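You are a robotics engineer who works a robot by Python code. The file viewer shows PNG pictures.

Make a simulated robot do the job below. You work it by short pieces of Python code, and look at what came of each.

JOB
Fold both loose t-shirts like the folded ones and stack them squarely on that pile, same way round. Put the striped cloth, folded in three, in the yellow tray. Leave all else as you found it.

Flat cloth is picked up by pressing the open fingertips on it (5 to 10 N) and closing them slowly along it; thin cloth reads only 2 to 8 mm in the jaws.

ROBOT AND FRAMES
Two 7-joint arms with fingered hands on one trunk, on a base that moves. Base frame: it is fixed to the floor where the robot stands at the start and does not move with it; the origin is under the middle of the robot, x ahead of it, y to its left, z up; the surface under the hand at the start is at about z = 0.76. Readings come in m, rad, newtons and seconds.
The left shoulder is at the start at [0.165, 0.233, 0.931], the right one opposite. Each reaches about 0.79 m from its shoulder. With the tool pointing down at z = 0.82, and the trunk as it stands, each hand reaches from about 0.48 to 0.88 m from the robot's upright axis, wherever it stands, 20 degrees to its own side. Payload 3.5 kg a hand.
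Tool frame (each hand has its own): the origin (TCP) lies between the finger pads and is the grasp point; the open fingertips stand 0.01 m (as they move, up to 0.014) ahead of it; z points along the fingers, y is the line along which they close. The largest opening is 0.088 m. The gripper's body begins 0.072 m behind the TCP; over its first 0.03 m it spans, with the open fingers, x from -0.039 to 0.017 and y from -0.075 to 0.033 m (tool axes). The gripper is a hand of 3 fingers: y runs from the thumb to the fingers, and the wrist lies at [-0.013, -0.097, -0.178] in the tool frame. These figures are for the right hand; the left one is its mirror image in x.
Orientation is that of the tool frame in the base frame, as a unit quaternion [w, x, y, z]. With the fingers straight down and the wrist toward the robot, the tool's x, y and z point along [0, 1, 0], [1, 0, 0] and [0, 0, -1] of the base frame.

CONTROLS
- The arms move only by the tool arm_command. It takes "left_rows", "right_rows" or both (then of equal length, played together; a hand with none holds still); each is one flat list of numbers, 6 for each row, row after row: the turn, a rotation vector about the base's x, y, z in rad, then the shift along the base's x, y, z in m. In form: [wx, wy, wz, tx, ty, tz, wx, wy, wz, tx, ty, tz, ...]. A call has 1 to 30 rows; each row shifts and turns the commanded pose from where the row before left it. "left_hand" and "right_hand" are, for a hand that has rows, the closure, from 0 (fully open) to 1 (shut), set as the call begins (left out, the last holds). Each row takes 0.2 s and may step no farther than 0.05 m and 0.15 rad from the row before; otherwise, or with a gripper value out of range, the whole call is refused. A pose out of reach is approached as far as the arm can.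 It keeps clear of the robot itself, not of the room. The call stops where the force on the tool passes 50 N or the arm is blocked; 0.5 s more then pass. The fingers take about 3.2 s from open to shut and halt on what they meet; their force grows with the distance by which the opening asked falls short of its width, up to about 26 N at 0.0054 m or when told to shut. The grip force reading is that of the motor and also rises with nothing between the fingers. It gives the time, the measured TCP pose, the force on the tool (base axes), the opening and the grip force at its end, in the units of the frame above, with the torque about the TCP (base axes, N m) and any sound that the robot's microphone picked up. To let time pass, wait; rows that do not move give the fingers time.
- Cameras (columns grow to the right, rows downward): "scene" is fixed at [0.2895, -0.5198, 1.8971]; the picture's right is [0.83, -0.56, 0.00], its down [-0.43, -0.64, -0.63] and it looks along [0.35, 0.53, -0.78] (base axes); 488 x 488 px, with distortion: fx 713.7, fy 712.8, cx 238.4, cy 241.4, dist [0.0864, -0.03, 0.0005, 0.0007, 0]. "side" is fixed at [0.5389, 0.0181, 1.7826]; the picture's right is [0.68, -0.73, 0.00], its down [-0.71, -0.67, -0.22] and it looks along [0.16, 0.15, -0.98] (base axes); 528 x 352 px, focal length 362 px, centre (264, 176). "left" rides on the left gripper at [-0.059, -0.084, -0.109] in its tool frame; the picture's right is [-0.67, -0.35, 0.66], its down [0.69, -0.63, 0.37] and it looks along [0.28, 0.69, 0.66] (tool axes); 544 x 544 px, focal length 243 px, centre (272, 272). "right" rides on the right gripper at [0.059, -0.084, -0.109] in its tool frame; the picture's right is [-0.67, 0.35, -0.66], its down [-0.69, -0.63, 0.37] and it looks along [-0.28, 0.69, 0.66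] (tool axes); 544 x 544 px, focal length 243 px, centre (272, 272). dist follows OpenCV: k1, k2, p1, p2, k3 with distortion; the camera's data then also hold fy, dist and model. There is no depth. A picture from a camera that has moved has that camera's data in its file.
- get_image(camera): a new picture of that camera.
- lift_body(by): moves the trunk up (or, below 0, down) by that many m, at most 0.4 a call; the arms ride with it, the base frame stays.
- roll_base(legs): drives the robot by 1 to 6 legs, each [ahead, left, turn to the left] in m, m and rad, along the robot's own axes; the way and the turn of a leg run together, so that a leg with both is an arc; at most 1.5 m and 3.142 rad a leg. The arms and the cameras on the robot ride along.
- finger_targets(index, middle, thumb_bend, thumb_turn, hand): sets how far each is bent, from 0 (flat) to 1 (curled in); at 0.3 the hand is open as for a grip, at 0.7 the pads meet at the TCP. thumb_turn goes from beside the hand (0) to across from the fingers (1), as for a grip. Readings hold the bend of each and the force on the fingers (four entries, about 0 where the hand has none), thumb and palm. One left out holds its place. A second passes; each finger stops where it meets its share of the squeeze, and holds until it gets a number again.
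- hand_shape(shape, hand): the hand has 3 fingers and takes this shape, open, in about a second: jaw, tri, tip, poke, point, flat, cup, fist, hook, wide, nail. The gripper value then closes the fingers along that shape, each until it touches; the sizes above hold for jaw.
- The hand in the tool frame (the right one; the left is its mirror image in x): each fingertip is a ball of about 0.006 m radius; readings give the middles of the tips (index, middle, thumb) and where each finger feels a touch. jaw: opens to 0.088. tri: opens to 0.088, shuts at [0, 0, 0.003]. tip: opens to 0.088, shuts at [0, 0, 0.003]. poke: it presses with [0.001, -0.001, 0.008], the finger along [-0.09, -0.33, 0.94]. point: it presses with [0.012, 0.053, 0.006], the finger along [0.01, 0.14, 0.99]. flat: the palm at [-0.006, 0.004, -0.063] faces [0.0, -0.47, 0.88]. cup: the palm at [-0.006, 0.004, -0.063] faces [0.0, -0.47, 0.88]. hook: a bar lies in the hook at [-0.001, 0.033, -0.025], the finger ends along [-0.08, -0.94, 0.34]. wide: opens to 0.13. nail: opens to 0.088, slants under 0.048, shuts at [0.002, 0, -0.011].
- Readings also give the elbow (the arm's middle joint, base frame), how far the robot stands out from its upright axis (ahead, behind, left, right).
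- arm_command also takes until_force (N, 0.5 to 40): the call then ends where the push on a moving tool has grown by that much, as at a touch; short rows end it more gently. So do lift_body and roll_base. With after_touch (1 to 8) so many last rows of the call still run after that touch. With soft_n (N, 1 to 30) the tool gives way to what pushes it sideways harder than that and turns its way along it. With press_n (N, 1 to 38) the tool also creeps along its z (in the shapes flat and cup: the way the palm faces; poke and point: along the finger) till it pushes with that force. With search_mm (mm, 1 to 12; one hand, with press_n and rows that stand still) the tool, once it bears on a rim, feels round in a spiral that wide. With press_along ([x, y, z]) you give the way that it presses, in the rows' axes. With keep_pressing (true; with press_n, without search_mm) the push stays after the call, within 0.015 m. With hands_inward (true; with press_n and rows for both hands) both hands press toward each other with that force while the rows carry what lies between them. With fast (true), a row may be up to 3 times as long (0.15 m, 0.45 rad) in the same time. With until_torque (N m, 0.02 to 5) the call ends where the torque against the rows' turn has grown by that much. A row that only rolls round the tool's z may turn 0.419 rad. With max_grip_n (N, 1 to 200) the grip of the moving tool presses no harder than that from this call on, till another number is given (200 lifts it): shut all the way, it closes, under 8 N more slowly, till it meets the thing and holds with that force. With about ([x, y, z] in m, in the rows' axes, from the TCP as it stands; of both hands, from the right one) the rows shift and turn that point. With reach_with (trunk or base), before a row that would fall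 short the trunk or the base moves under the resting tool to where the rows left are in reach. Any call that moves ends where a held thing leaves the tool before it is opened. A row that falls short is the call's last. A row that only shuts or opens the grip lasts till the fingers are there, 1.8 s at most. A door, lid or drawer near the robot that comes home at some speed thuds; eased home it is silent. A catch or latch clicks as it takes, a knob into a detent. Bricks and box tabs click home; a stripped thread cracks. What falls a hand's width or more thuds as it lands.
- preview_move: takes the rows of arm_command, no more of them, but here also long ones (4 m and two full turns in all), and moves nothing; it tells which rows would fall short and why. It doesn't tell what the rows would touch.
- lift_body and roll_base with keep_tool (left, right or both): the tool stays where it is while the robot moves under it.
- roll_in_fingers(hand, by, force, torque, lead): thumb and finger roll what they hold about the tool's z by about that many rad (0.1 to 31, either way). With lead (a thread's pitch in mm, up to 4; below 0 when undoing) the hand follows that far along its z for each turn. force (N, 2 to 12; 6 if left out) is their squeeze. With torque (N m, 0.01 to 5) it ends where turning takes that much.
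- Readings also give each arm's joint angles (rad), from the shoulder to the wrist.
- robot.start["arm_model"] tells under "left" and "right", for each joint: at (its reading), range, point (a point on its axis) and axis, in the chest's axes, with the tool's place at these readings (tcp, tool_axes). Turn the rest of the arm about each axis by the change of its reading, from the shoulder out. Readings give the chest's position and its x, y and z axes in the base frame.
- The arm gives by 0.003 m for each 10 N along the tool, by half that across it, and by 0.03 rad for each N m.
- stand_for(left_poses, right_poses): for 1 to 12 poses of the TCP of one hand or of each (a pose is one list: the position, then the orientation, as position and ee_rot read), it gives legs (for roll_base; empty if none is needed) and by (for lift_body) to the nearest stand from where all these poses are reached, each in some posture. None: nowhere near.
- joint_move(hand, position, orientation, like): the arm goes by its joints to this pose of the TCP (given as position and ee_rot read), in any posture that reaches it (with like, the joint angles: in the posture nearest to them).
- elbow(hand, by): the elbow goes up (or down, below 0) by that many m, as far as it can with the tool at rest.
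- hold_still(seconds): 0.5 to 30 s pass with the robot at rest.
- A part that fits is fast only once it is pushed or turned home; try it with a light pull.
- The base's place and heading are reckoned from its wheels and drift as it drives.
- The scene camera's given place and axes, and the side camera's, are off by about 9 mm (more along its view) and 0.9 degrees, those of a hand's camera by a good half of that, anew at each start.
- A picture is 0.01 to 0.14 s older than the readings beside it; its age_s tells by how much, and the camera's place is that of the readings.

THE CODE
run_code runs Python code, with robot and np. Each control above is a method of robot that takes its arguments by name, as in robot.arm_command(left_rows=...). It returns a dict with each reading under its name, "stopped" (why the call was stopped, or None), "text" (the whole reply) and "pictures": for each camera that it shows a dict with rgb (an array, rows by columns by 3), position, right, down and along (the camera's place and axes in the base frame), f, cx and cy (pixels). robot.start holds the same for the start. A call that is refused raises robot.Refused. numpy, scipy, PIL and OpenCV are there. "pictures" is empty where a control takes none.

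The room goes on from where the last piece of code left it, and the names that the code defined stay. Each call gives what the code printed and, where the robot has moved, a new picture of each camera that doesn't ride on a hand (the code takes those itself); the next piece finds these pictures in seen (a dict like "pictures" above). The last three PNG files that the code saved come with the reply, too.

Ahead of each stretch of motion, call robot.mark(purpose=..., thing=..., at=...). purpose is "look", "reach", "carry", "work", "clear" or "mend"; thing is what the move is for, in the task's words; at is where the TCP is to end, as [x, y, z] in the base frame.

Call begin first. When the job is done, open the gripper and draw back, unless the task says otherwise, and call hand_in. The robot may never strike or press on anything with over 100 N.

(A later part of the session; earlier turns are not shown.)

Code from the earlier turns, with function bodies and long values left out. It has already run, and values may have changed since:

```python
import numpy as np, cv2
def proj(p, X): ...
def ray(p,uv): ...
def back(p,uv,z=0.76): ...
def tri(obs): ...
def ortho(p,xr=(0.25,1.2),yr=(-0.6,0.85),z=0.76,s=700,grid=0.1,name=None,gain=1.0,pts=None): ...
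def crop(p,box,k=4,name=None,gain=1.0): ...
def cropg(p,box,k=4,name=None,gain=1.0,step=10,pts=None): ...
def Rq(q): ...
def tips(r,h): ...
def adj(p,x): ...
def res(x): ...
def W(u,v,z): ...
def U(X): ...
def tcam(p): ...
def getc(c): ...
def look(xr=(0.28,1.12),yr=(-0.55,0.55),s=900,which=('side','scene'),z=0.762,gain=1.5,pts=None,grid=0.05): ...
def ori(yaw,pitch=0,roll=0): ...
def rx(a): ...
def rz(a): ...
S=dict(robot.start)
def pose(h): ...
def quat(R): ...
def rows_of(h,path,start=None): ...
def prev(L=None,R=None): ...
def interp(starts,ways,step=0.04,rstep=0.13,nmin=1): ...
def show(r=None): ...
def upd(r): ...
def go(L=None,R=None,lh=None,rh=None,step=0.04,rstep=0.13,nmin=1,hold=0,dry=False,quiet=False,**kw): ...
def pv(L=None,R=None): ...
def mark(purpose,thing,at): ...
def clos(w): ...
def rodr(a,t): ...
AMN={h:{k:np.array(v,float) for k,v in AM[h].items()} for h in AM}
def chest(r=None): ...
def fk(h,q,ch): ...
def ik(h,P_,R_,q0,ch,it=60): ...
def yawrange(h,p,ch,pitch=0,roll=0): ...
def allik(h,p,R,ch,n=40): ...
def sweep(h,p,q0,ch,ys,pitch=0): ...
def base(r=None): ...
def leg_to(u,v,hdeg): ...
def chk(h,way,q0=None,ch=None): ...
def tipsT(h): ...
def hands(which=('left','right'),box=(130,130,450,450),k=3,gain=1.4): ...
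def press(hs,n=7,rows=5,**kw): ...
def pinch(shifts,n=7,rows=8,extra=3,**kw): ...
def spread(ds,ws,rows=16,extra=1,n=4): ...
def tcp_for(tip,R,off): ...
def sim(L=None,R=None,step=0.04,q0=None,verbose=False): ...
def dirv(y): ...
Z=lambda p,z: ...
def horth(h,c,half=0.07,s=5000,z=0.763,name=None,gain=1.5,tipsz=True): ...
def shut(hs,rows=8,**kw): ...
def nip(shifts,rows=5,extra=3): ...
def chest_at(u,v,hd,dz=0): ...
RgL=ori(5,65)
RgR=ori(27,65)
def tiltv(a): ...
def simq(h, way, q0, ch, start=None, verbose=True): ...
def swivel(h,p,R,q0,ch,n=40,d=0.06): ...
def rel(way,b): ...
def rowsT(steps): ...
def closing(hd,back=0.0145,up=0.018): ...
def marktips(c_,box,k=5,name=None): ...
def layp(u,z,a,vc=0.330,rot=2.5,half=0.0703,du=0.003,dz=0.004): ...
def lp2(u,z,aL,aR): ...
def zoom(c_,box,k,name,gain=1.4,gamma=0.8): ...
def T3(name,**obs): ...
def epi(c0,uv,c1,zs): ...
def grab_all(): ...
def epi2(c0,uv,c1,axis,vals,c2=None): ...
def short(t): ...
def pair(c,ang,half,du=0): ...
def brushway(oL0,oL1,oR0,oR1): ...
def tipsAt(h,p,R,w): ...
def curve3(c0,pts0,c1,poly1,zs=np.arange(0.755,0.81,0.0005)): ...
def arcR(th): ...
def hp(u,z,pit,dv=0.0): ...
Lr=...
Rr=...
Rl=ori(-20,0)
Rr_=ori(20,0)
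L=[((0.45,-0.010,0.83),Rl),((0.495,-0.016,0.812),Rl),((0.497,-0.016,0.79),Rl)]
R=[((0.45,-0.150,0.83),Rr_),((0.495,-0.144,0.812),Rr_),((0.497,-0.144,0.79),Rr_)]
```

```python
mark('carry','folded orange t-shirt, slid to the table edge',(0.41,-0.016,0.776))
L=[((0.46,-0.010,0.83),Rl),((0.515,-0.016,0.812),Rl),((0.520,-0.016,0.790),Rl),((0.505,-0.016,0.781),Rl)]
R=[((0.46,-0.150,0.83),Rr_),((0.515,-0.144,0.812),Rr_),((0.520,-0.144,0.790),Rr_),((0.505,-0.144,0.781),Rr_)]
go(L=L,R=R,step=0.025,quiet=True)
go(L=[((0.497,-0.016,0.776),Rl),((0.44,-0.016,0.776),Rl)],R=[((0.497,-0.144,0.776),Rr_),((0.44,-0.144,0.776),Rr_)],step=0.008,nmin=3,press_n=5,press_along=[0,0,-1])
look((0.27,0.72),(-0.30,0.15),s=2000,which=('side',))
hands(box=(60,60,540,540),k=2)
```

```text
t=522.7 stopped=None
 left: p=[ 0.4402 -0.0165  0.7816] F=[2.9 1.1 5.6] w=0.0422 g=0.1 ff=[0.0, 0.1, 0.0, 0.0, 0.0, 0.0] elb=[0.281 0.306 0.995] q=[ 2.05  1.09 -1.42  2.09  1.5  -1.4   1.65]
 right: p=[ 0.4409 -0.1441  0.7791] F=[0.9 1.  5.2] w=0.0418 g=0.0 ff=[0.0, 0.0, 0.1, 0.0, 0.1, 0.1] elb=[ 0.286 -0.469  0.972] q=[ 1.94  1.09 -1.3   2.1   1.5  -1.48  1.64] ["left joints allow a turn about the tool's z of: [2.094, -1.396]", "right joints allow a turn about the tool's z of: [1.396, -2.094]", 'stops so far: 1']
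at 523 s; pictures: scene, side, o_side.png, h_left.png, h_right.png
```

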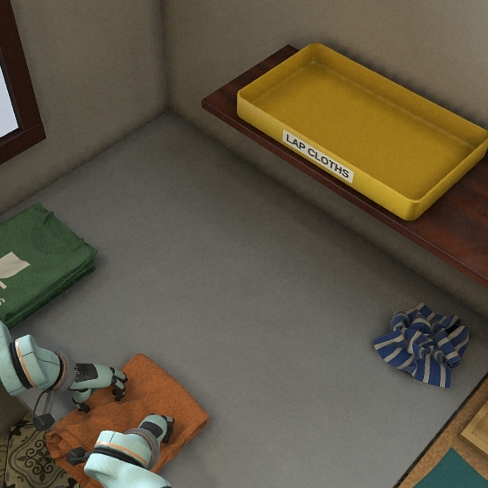

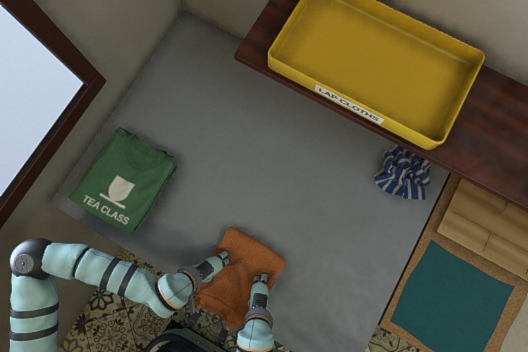

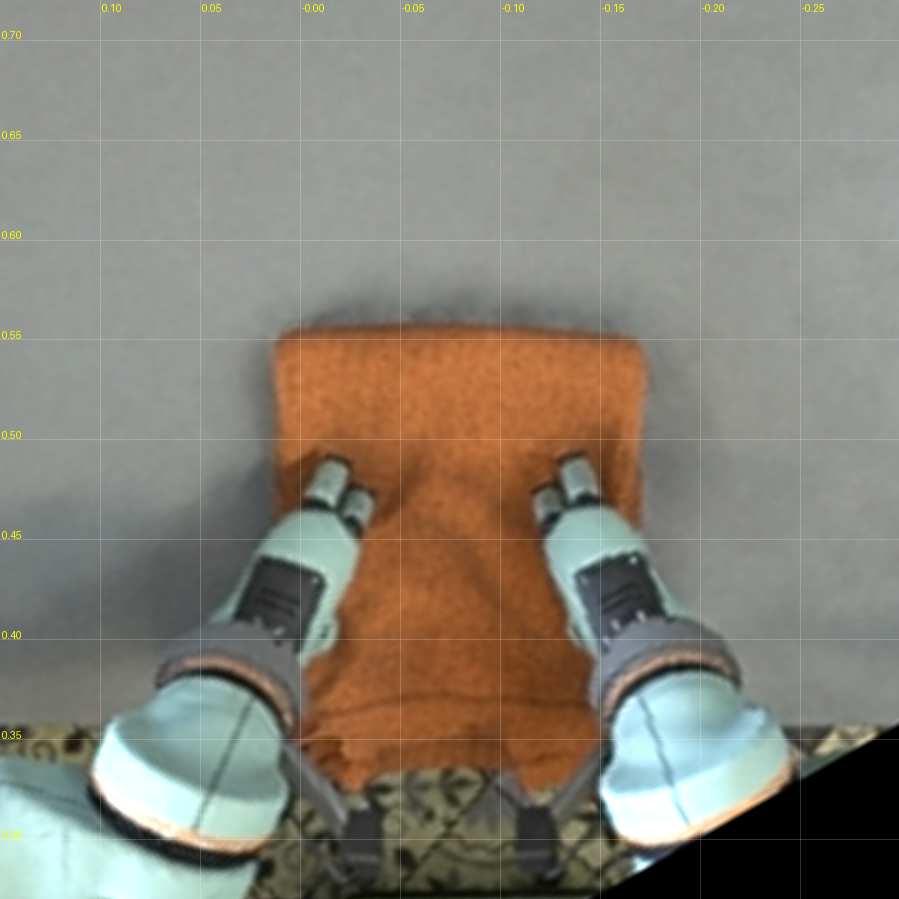

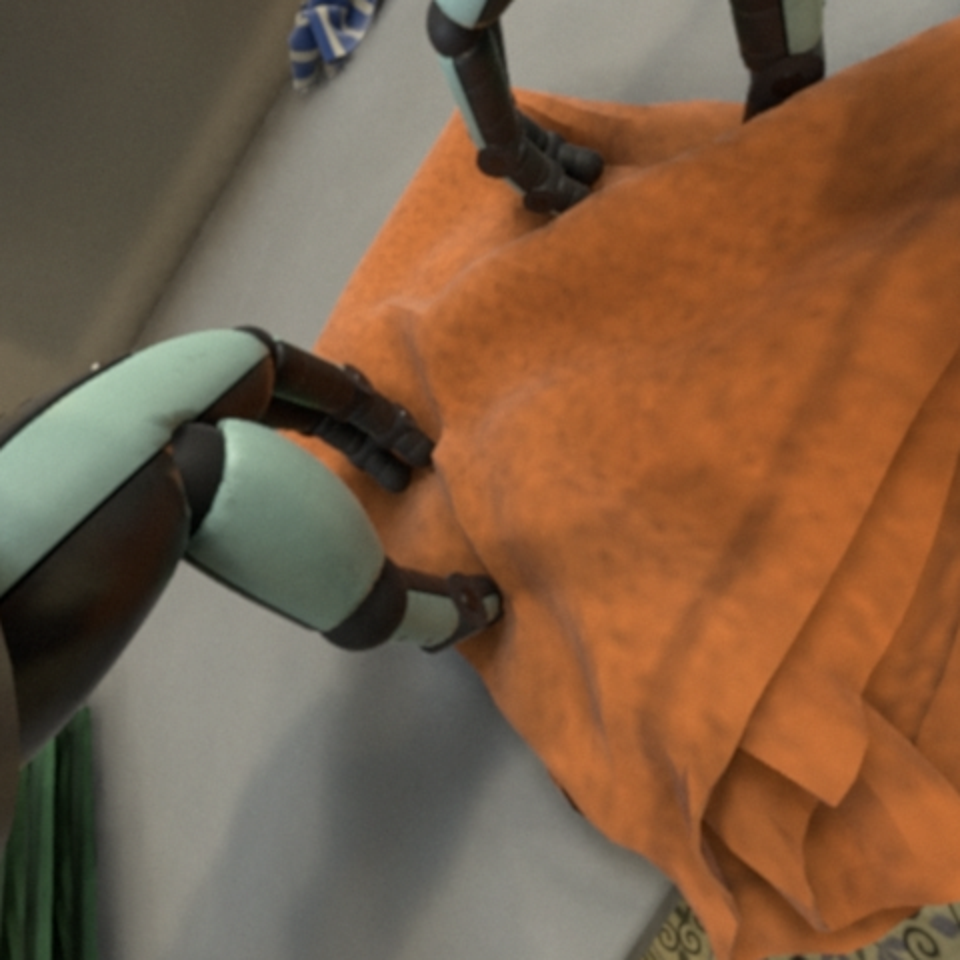

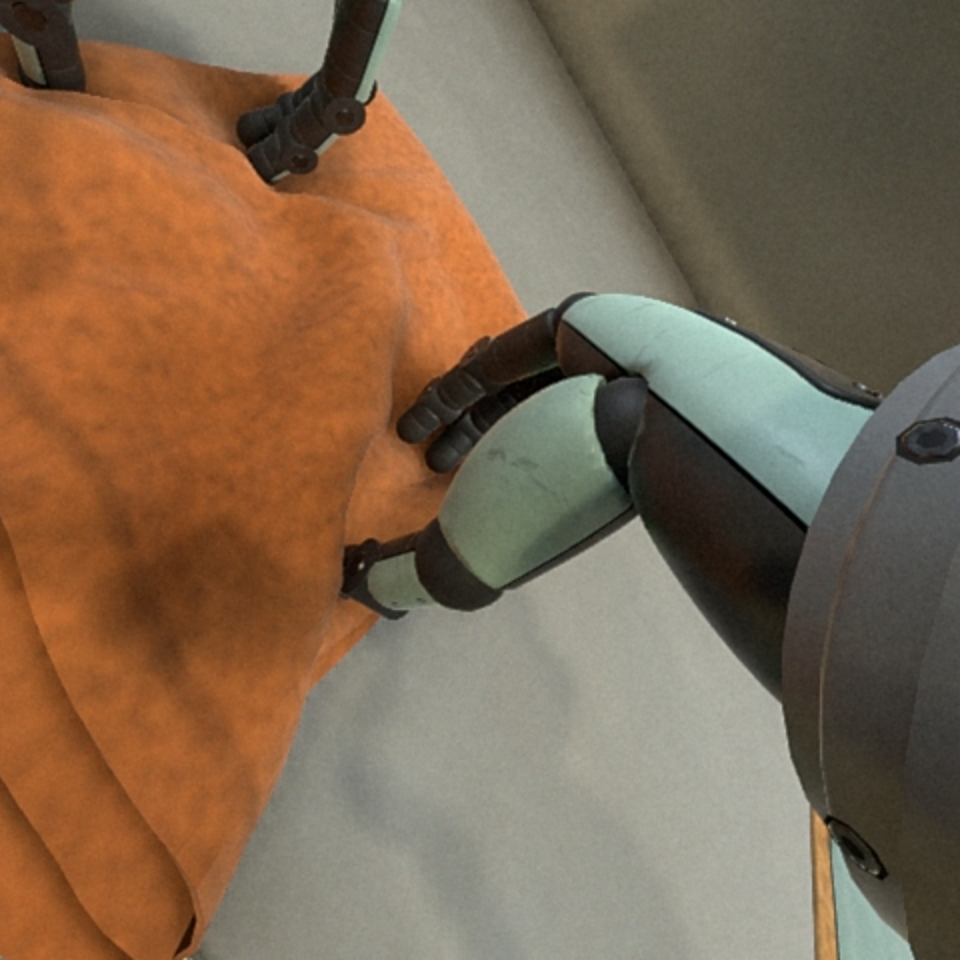

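```python
go(L=[((0.421,-0.016,0.7805),Rl)],R=[((0.4215,-0.144,0.778),Rr_)],step=0.006,press_n=5,press_along=[0,0,-1],quiet=True)
mark('clear','folded orange t-shirt',(0.41,-0.009,0.835))
go(L=[((0.421,-0.015,0.805),Rl),((0.41,-0.009,0.835),ori(-15,10))],R=[((0.4215,-0.145,0.805),Rr_),((0.41,-0.146,0.835),ori(22,10))],step=0.02)
look((0.27,0.62),(-0.26,0.10),s=2500,which=('side',))
print(RgL,RgR)
```

```text
t=525.7 stopped=None
 left: p=[ 0.41   -0.0088  0.8327] F=[ 1.  -0.4  0.2] w=0.0416 g=0.0 ff=[0.1, 0.0, 0.1, 0.0, 0.0, 0.1] elb=[0.261 0.322 1.024] q=[ 2.15  1.18 -1.4   2.31  1.46 -1.54  1.93]
 right: p=[ 0.4097 -0.1456  0.833 ] F=[-1.5 -0.7 -0.6] w=0.0420 g=0.1 ff=[0.0, 0.0, 0.1, 0.1, 0.0, 0.1] elb=[ 0.267 -0.49   0.997] q=[ 2.    1.2  -1.24  2.31  1.47 -1.52  1.77] ["left joints allow a turn about the tool's z of: [2.269, -1.222]", "right joints allow a turn about the tool's z of: [1.396, -2.269]", 'stops so far: 1']
[[-0.0872  0.421   0.9029]
 [ 0.9962  0.0368  0.079 ]
 [ 0.      0.9063 -0.4226]] [[-0.454   0.3766  0.8075]
 [ 0.891   0.1919  0.4115]
 [ 0.      0.9063 -0.4226]]
at 526 s; pictures: scene, side, o_side.png
```

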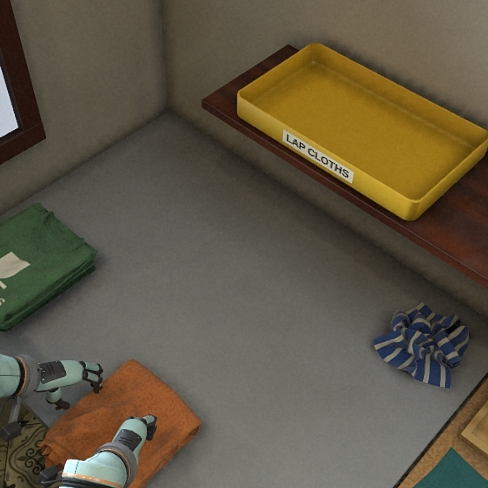

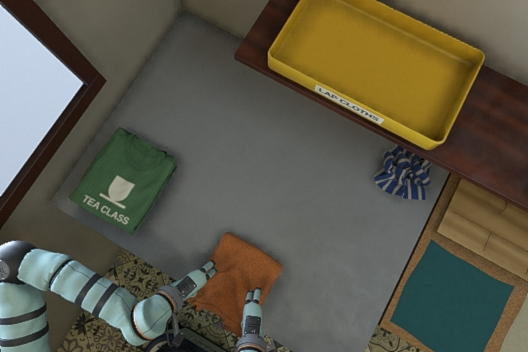

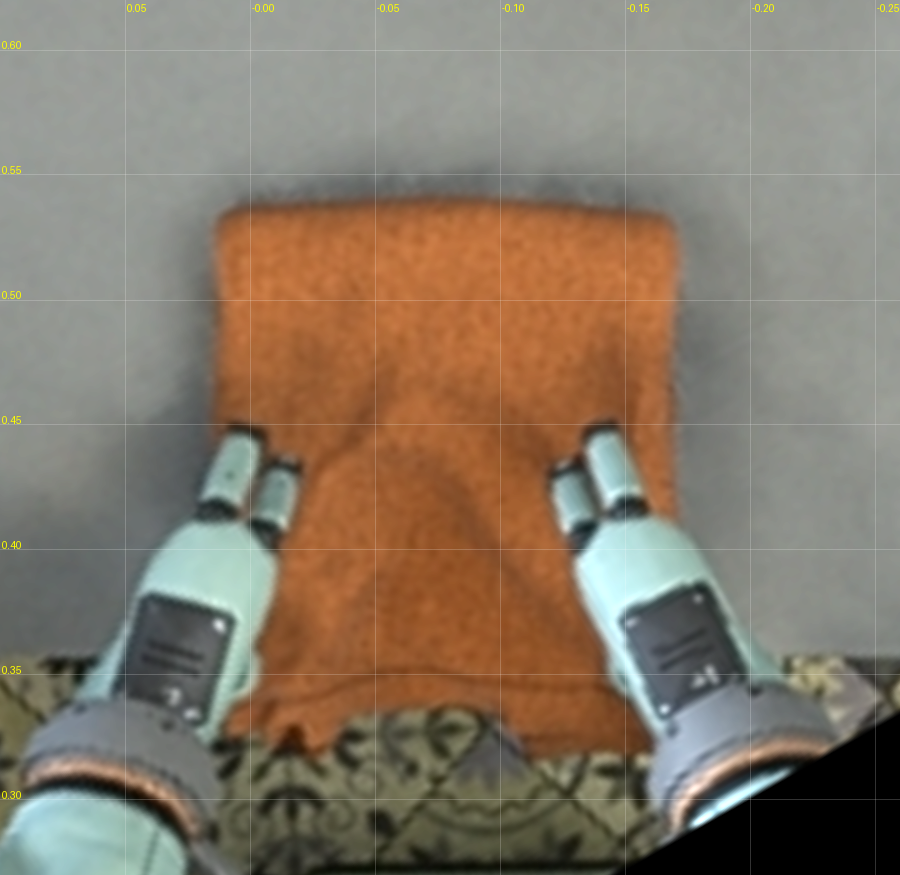

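```python
mark('reach','folded orange t-shirt, overhanging end',(0.358,-0.012,0.757))
upd(robot.roll_base(legs=[leg_to(-0.30,-0.080,0.0)])); show(); print(base())
c=-0.080
L=[((0.262,-0.008,0.80),ori(-4,40)),((0.275,c+0.066,0.757),RgL)]
R=[((0.262,-0.152,0.80),ori(25,40)),((0.275,c-0.075,0.755),RgR)]
sim(L=L+[((0.360,c+0.071,0.757),RgL)],R=R+[((0.355,c-0.063,0.755),RgR)])
```

```text
t=527.8 stopped=None
 left: p=[ 0.2432 -0.0094  0.8323] F=[-0.   0.8  0.3] w=0.0416 g=0.1 ff=[0.1, 0.1, 0.1, 0.1, 0.0, 0.0] elb=[0.096 0.322 1.023] q=[ 2.15  1.18 -1.4   2.31  1.46 -1.54  1.93]
 right: p=[ 0.2414 -0.1465  0.8326] F=[-1.1 -0.2 -0.2] w=0.0420 g=0.1 ff=[0.1, 0.1, 0.0, 0.0, 0.0, 0.0] elb=[ 0.095 -0.49   0.996] q=[ 2.    1.2  -1.24  2.31  1.47 -1.52  1.77] ['stops so far: 1']
(np.float64(-0.3048809987197851), np.float64(-0.07532640054872144), np.float64(-0.014674932477982384))
 left: maxerr 0.000 elbow zmin 0.837 v[0.23,0.32] end [0.15 0.23 0.9 ] wrist zmin 0.74 zmax 0.97 umax 0.16 vmax 0.04 qend [ 1.86  0.72 -1.86  1.89  0.5  -2.32  2.95] q4[1.89,2.43]
 right: maxerr 0.000 elbow zmin 0.818 v[-0.53,-0.50] end [ 0.07 -0.5   0.82] wrist zmin 0.74 zmax 0.97 umax 0.18 vmax -0.21 qend [ 1.33  1.02 -1.28  1.95 -0.64 -1.06  2.36] q4[1.95,2.45]
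12 rows: every row is in reach
at 528 s; pictures: scene, side
```

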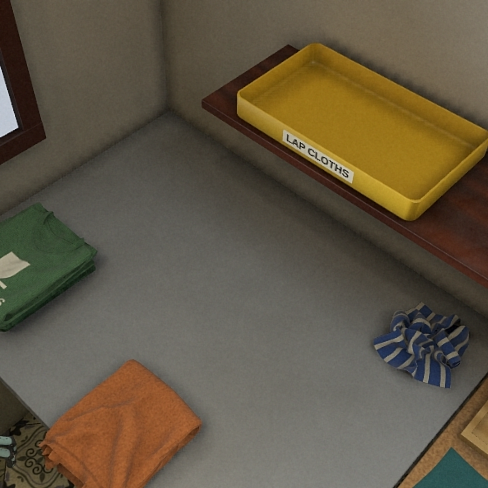

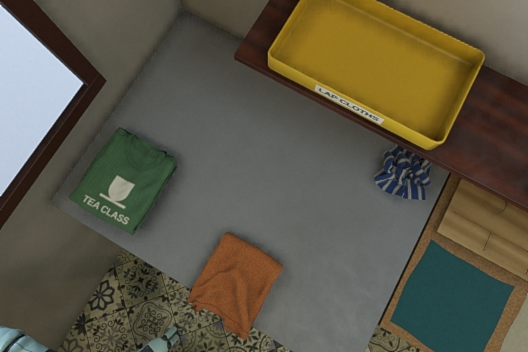

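```python
print(np.round(AMN['left']['range'].T,2)); print(np.round(AMN['right']['range'].T,2))
def chain(h,pre,q0=None):
    q=np.array(S[h+'_joint angles']) if q0 is None else q0
    i=0 if h=='left' else 1
    Rg=(RgL,RgR)[i]; sv=(1,-1)[i]
    q=simq(h,pre,q,chest())
    g=np.array([(0.346,0.342)[i],c+0.07*sv,0.773])
    lift=[(g,Rg)]+[((u-0.004*i,g[1],z),tiltv(a)@Rg) for u,z,a in ((0.36,0.83,12),(0.40,0.93,35),(0.43,1.02,52))]
    q=simq(h,lift,q,chest())
    ch2=chest_at(0.0,-0.18,27)
    via=[(((0.52,0.33,1.045),(0.552,0.193,1.045))[i],rz(14)@tiltv(58)@Rg),lp2(0.385,1.018,64,64)[i]]
    q=simq(h,via,q,ch2)
    lay=[lp2(u,z+0.018,a,b)[i] for u,z,a,b in ((0.388,0.98,67,67),(0.44,0.972,72,72),(0.495,0.945,77,78),(0.54,0.902,77,82),(0.568,0.855,76,85),(0.577,0.826,76,85),(0.628,0.826,60,68),(0.645,0.84,50,60))]
    q=simq(h,lay,q,ch2)
    return q
chain('left',L+[((0.360,c+0.071,0.757),RgL)])
chain('right',R+[((0.355,c-0.063,0.755),RgR)])
```

```text
[[-1.15 -0.4  -2.57  0.03 -2.86 -2.86 -3.  ]
 [ 2.97  2.57  2.57  2.51  2.86  2.86  3.  ]]
[[-1.15 -0.4  -2.57  0.03 -2.86 -2.86 -3.  ]
 [ 2.97  2.57  2.57  2.51  2.86  2.86  3.  ]]
   left: err 0.000 elb z[0.84,1.02] v[0.23,0.32] end [0.15 0.23 0.9 ] wrist vmax 0.04 end [ 0.16 -0.01  0.74] q [ 1.86  0.72 -1.86  1.89  0.5  -2.33  2.95]
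   left: err 0.000 elb z[0.91,1.10] v[0.20,0.25] end [0.11 0.2  1.1 ] wrist vmax -0.01 end [ 0.29 -0.01  1.17] q [ 2.51  0.79 -1.53  1.19  1.78 -1.59  1.46]
   left: err 0.000 elb z[1.05,1.10] v[0.27,0.38] end [0.03 0.38 1.05] wrist vmax 0.38 end [0.28 0.38 1.19] q [ 2.37  1.67 -1.32  1.63  2.3  -1.67  0.64]
   left: err 0.000 elb z[0.98,1.06] v[0.33,0.38] end [0.22 0.34 0.98] wrist vmax 0.39 end [0.5  0.39 1.  ] q [ 1.99  1.02 -1.34  0.98  1.81 -0.87  0.28]
   right: err 0.000 elb z[0.82,0.98] v[-0.53,-0.50] end [ 0.07 -0.5   0.82] wrist vmax -0.21 end [ 0.18 -0.25  0.74] q [ 1.33  1.02 -1.28  1.95 -0.64 -1.06  2.36]
   right: err 0.000 elb z[0.84,1.08] v[-0.52,-0.44] end [ 0.1  -0.44  1.08] wrist vmax -0.25 end [ 0.31 -0.25  1.15] q [ 2.4   1.06 -1.49  1.33  1.97 -0.99  1.03]
   right: err 0.000 elb z[1.09,1.17] v[-0.30,-0.14] end [ 0.36 -0.14  1.17] wrist vmax 0.14 end [0.3  0.14 1.17] q [ 2.92  0.34 -1.72  1.26  2.16 -1.42  2.32]
   right: err 0.000 elb z[1.02,1.16] v[-0.14,-0.12] end [ 0.47 -0.12  1.03] wrist vmax 0.15 end [0.56 0.15 1.  ] q [ 2.38  0.35 -1.86  0.85  1.74 -0.95  1.8 ]
at 528 s; pictures: none, as the robot has not moved
```

```python
go(L=L,R=R,lh=0.0,rh=0.0,step=0.02)
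print(tipsT('left'),tipsT('right'))
hands(box=(100,40,544,484),k=2)
look((0.22,0.57),(-0.26,0.10),s=2500,which=('side',))
```

```text
t=530.0 stopped=None
 left: p=[ 0.274  -0.0141  0.7576] F=[-0.9  0.3 -1.1] w=0.0856 g=0.0 ff=[0.0, 0.1, 0.0, 0.0, 0.0, 0.1] elb=[0.118 0.258 0.81 ] q=[ 1.49  0.73 -1.55  2.16  0.28 -2.55  2.69]
 right: p=[ 0.2741 -0.1549  0.7554] F=[ 0.1  1.8 -0.7] w=0.0810 g=0.0 ff=[0.0, 0.0, 0.0, 0.1, 0.0, 0.0] elb=[ 0.041 -0.529  0.82 ] q=[ 1.2   1.12 -1.29  2.25 -0.61 -1.26  2.29] ["left joints allow a turn about the tool's z of: [2.618, -1.571]", "right joints allow a turn about the tool's z of: [2.094, -4.712]", 'stops so far: 1']
[[ 0.2972 -0.017   0.7994]
 [ 0.2978 -0.0024  0.8002]
 [ 0.2532 -0.0156  0.7117]] [[ 0.2918 -0.1408  0.8001]
 [ 0.2998 -0.1532  0.7997]
 [ 0.2561 -0.1647  0.7089]]
at 531 s; pictures: scene, side, h_left.png, h_right.png, o_side.png
```

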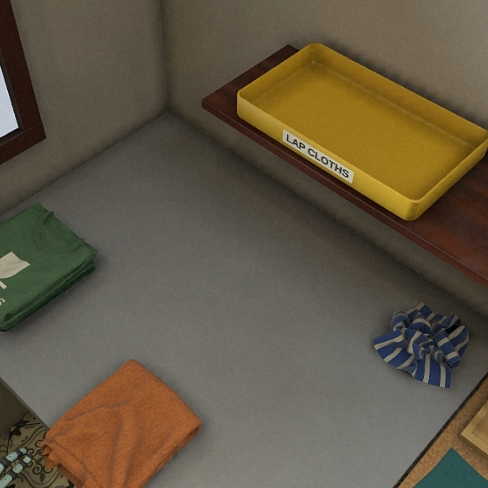

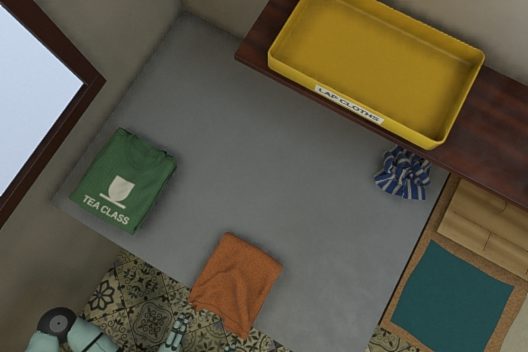

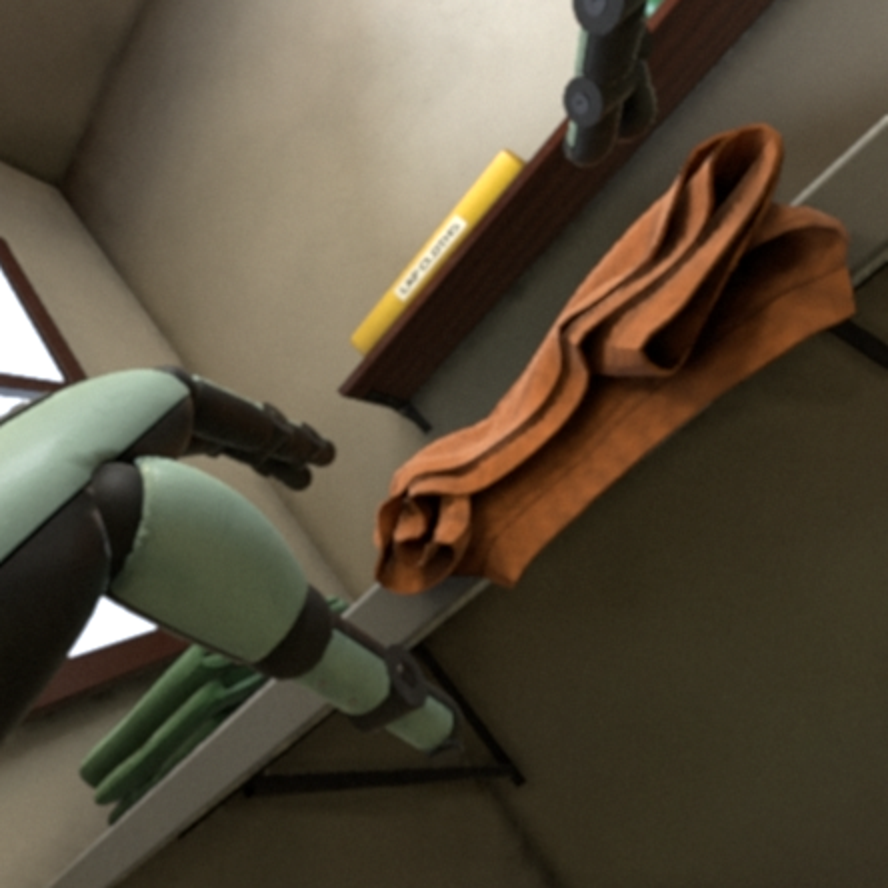

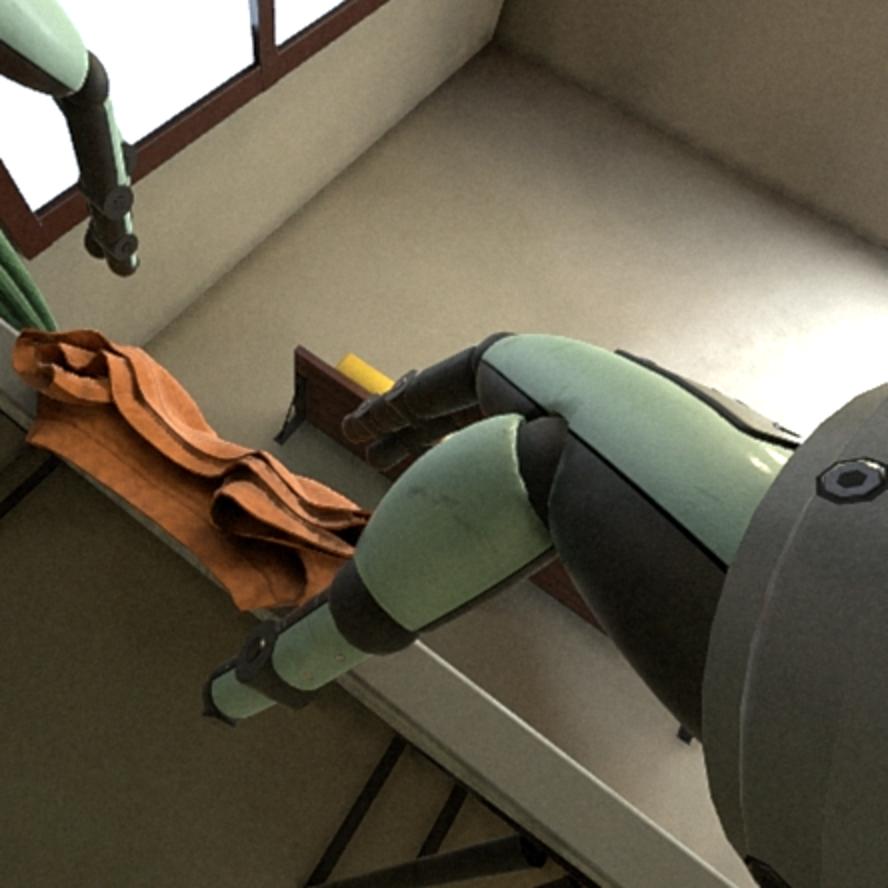

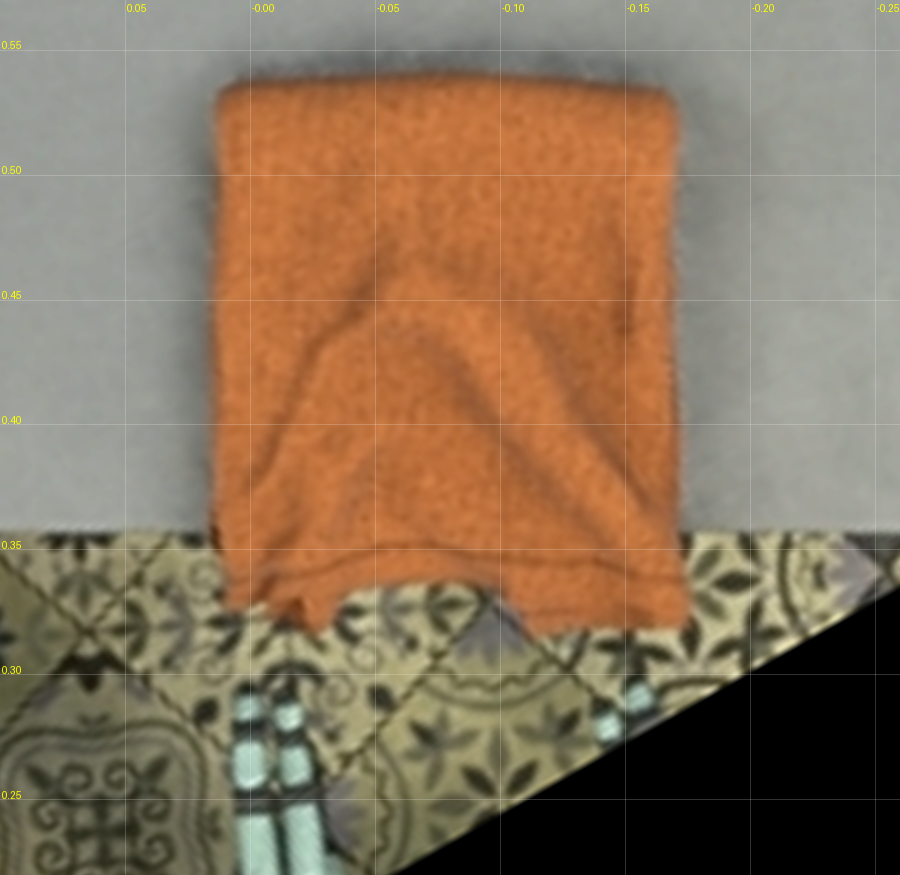

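```python
grab_all()
T3('collarL',left=(356.5,333.5),right=(113,260))
T3('collarR',left=(526.5,198),right=(221,345.5))
T3('flapR',left=(435,227.5),right=(206,297.5))
T3('hemmid',left=(382,205),right=(224,267))
T3('ruffle',left=(334,288),right=(151,208))
print('right hem corner'); epi2('left',(484,102),'right',0,[0.315,0.325,0.335],'side')
print('right shoulder'); epi2('left',(520,150),'right',0,[0.325,0.335,0.345],'side')
print('left outer'); epi2('left',(290,328),'right',0,[0.315,0.325,0.335],'side')
zoom('right',(95,190,300,360),5,'z_right.png',gain=1.3)
zoom('left',(270,90,544,350),4,'z_left.png',gain=1.5)
```

```text
collarL [ 0.3357 -0.0266  0.7251] [0.0003 0.0003]
collarR [ 0.3223 -0.1459  0.7265] [0.0007 0.0007]
flapR [ 0.3298 -0.111   0.7465] [0.0017 0.0017]
hemmid [ 0.3372 -0.1023  0.7798] [0.0006 0.0006]
ruffle [ 0.2852 -0.0505  0.76  ] [0.0079 0.0079]
right hem corner
[ 0.315 -0.168  0.775] [285.2 310. ] [241.4 341.2]
[ 0.325 -0.173  0.778] [290.6 314.1] [245.  338.9]
[ 0.335 -0.179  0.781] [295.5 317.8] [248.7 336.6]
right shoulder
[ 0.325 -0.163  0.746] [255.1 339.1] [242.2 334.1]
[ 0.335 -0.167  0.747] [260.  343.2] [245.6 331.6]
[ 0.345 -0.172  0.748] [264.5 347. ] [249.  329.1]
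left outer
[0.315 0.003 0.757] [106. 202.] [186.2 305.4]
[0.325 0.009 0.759] [109.5 204.8] [186.4 301.1]
[0.335 0.014 0.76 ] [112.7 207.4] [186.7 296.7]
at 533 s; pictures: z_right.png, z_left.png
```

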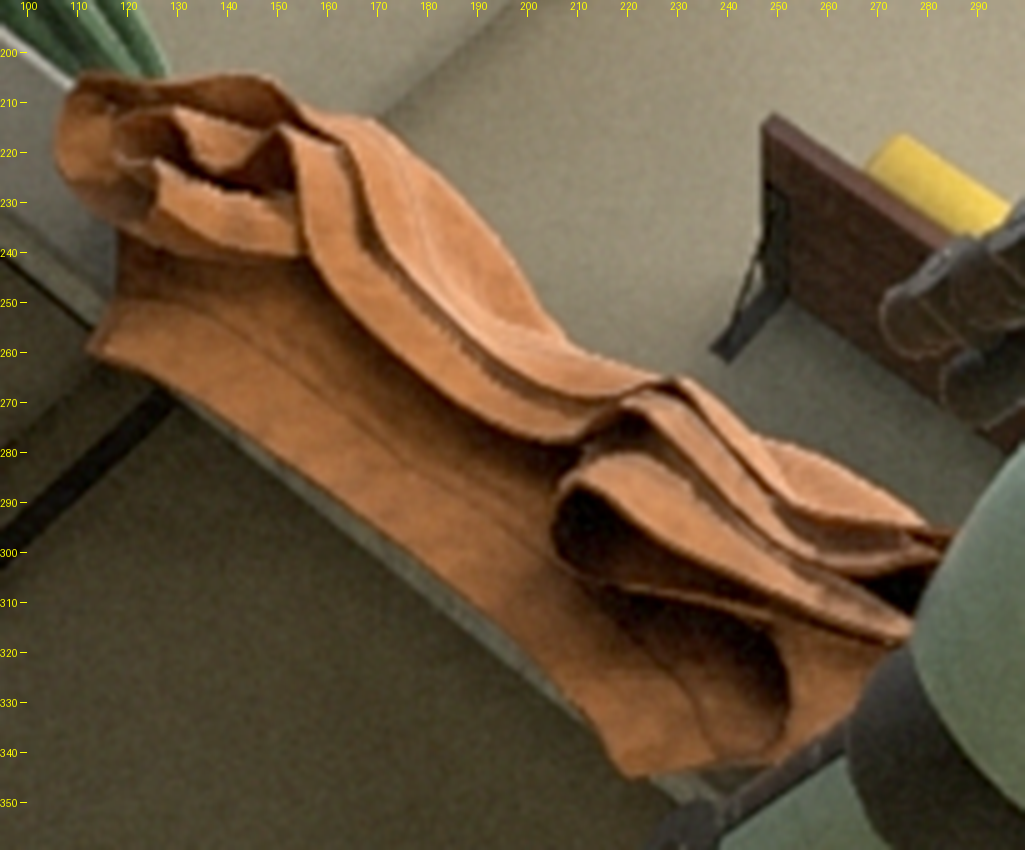

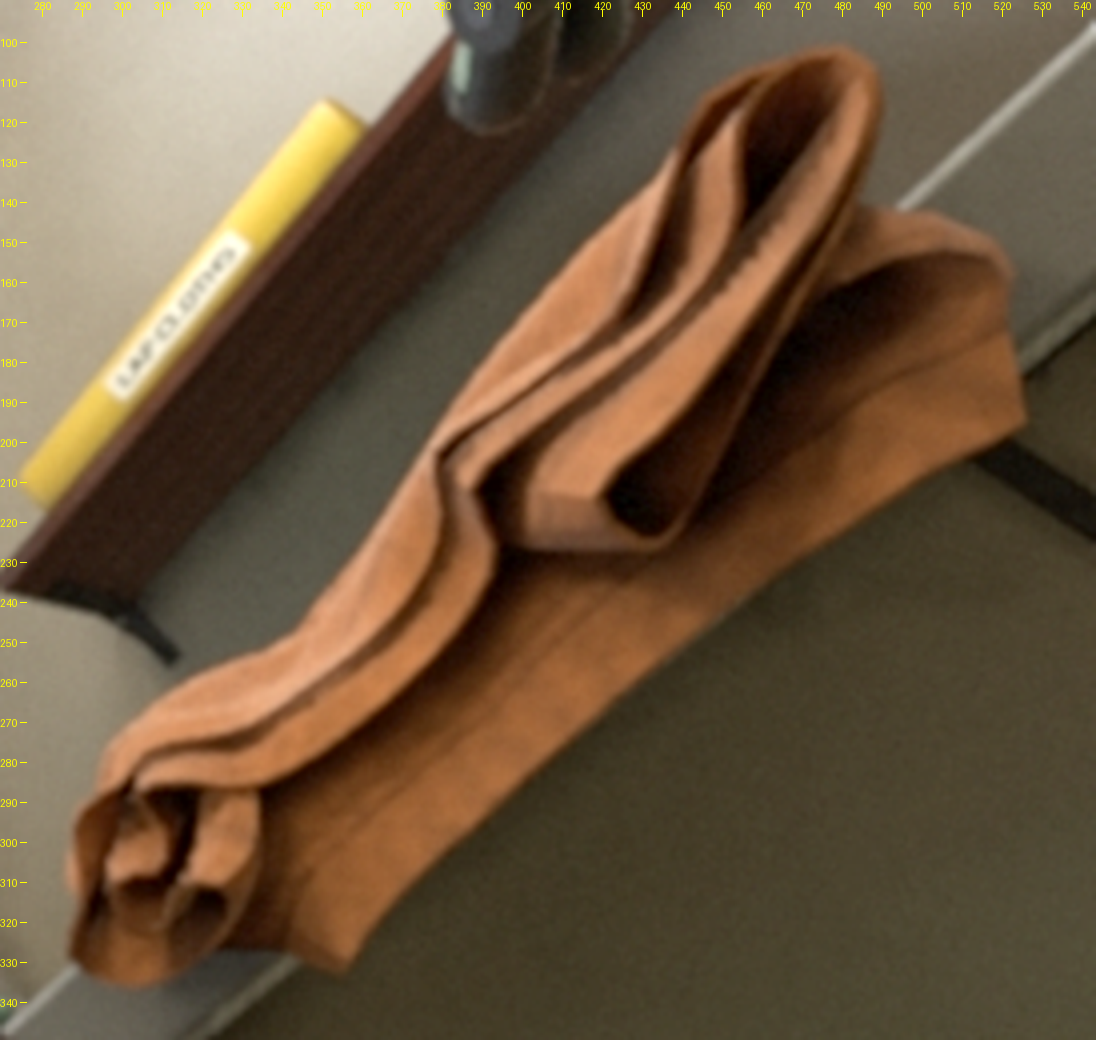

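```python
Lg=[((0.31,-0.016,0.757),RgL),((0.360,-0.014,0.757),RgL)]
Rg=[((0.31,-0.150,0.756),RgR),((0.355,-0.1415,0.755),RgR)]
sim(L=Lg,R=Rg)
go(L=Lg,R=Rg,step=0.015)
print(tipsT('left'),tipsT('right'))
hands(box=(100,100,544,500),k=2)
```

```text
left: maxerr 0.000 elbow zmin 0.835 v[0.24,0.25] end [0.14 0.24 0.86] wrist zmin 0.74 zmax 0.74 umax 0.16 vmax -0.02 qend [ 1.7   0.74 -1.66  1.89  0.29 -2.21  2.72] q4[1.89,2.04]
 right: maxerr 0.000 elbow zmin 0.823 v[-0.52,-0.50] end [ 0.07 -0.5   0.82] wrist zmin 0.74 zmax 0.74 umax 0.18 vmax -0.24 qend [ 1.34  1.02 -1.29  1.94 -0.64 -1.07  2.36] q4[1.94,2.11]
3 rows: every row is in reach
t=536.6 stopped=None
 left: p=[ 0.3605 -0.0147  0.7569] F=[-1.5  0.5 -1.4] w=0.0858 g=0.1 ff=[0.0, 0.0, 0.0, 0.0, 0.0, 0.0] elb=[0.133 0.25  0.841] q=[ 1.61  0.74 -1.55  1.9   0.19 -2.17  2.6 ]
 right: p=[ 0.3556 -0.1421  0.7548] F=[-0.3  1.2 -0.9] w=0.0810 g=0.0 ff=[0.0, 0.1, 0.0, 0.0, 0.0, 0.0] elb=[ 0.073 -0.5    0.826] q=[ 1.33  1.03 -1.28  1.97 -0.62 -1.08  2.34] ["left joints allow a turn about the tool's z of: [2.269, -1.571]", "right joints allow a turn about the tool's z of: [2.269, -2.443]", 'stops so far: 1']
[[ 0.3839 -0.0175  0.7986]
 [ 0.3843 -0.0029  0.7995]
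 [ 0.3397 -0.0165  0.7111]] [[ 0.3735 -0.1275  0.7993]
 [ 0.3815 -0.1398  0.799 ]
 [ 0.3374 -0.1524  0.7085]]
at 537 s; pictures: scene, side, h_left.png, h_right.png
```

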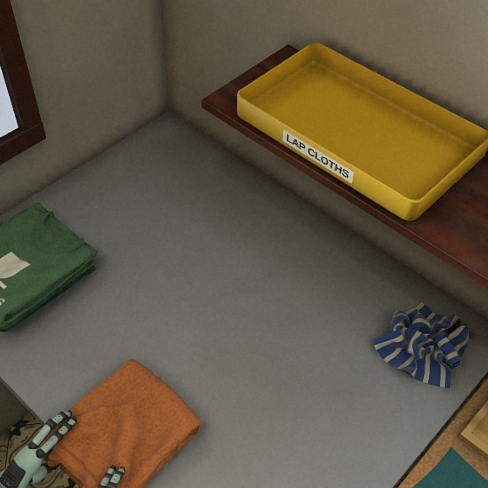

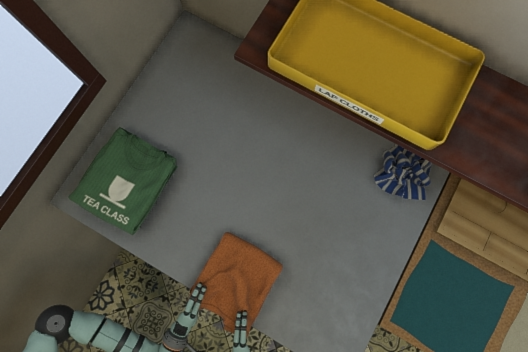

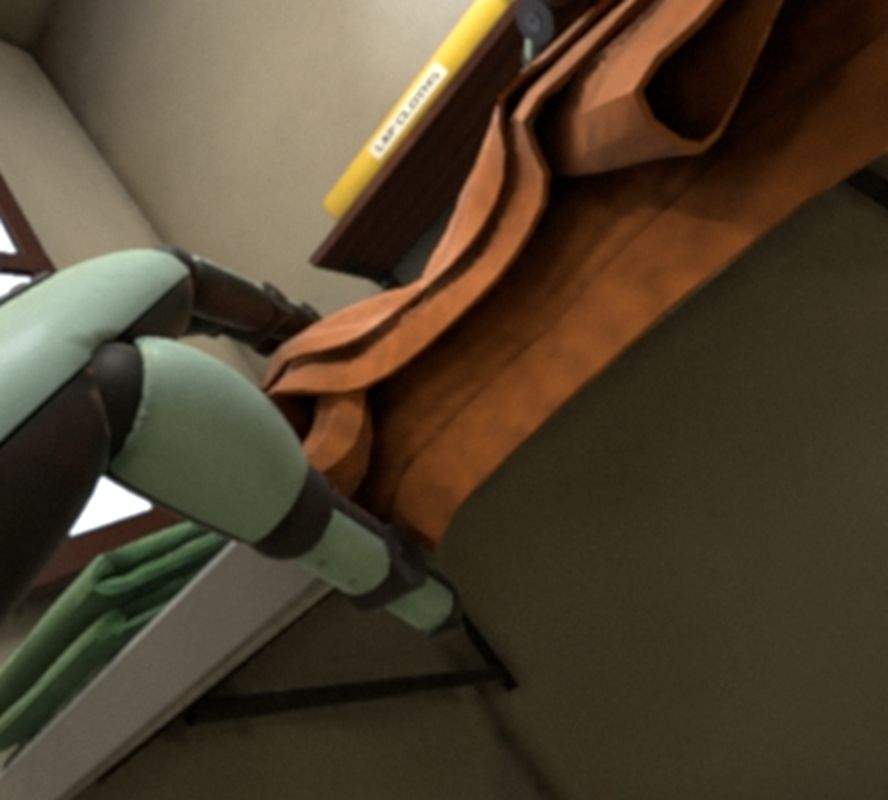

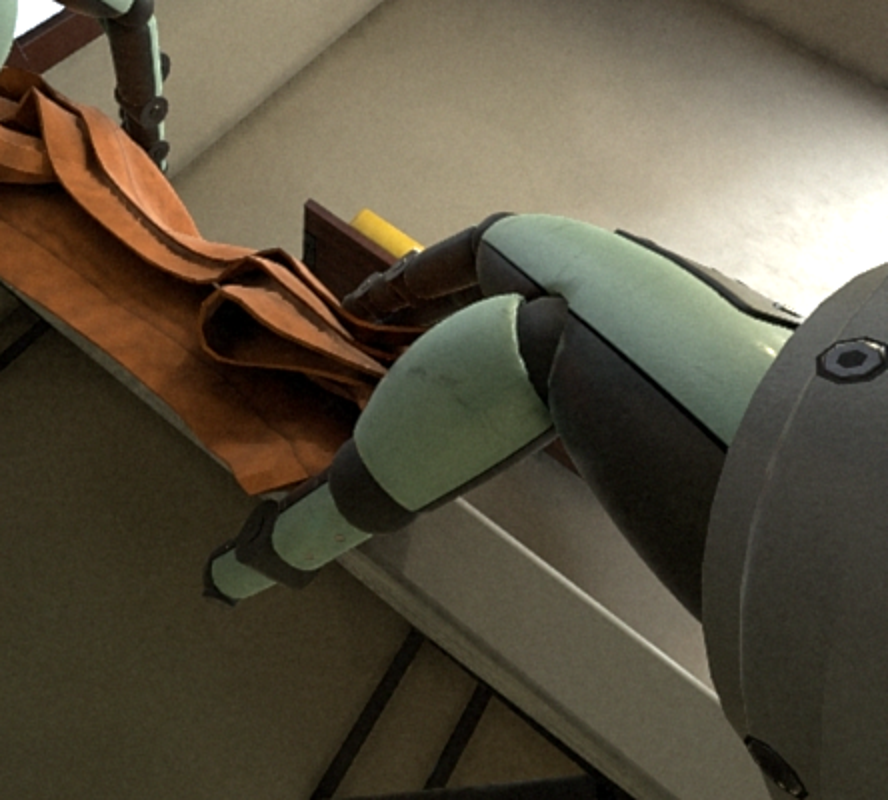

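```python
r=upd(robot.arm_command(left_rows=closing(5),right_rows=closing(27,up=0.019),left_hand=1.0,right_hand=1.0)); show(r)
print(tipsT('left'),tipsT('right'))
hands(box=(100,100,544,500),k=2)
look((0.22,0.57),(-0.26,0.10),s=2500,which=('side',))
```

```text
t=543.0 stopped=None
 left: p=[ 0.3459 -0.016   0.7749] F=[-1.1 -0.  -1. ] w=0.0209 g=0.7 ff=[0.0, 0.0, 0.1, 0.0, 0.0, 0.1] elb=[0.133 0.254 0.845] q=[ 1.61  0.75 -1.52  1.98  0.23 -2.23  2.58]
 right: p=[ 0.3422 -0.1487  0.7747] F=[0.3 1.2 1.1] w=0.0000 g=26.0 ff=[0.0, 0.1, 0.0, 0.1, 0.0, 0.0] elb=[ 0.066 -0.513  0.837] q=[ 1.33  1.09 -1.25  2.06 -0.57 -1.08  2.3 ] ["left joints allow a turn about the tool's z of: [2.269, -1.571]", "right joints allow a turn about the tool's z of: [2.269, -2.443]", 'stops so far: 1']
[[ 0.3684 -0.0178  0.8158]
 [ 0.35   -0.0057  0.7749]
 [ 0.3433 -0.0163  0.7627]] [[ 0.3439 -0.1403  0.7756]
 [ 0.3505 -0.1513  0.7766]
 [ 0.3395 -0.1483  0.7622]]
at 544 s; pictures: scene, side, h_left.png, h_right.png, o_side.png
```

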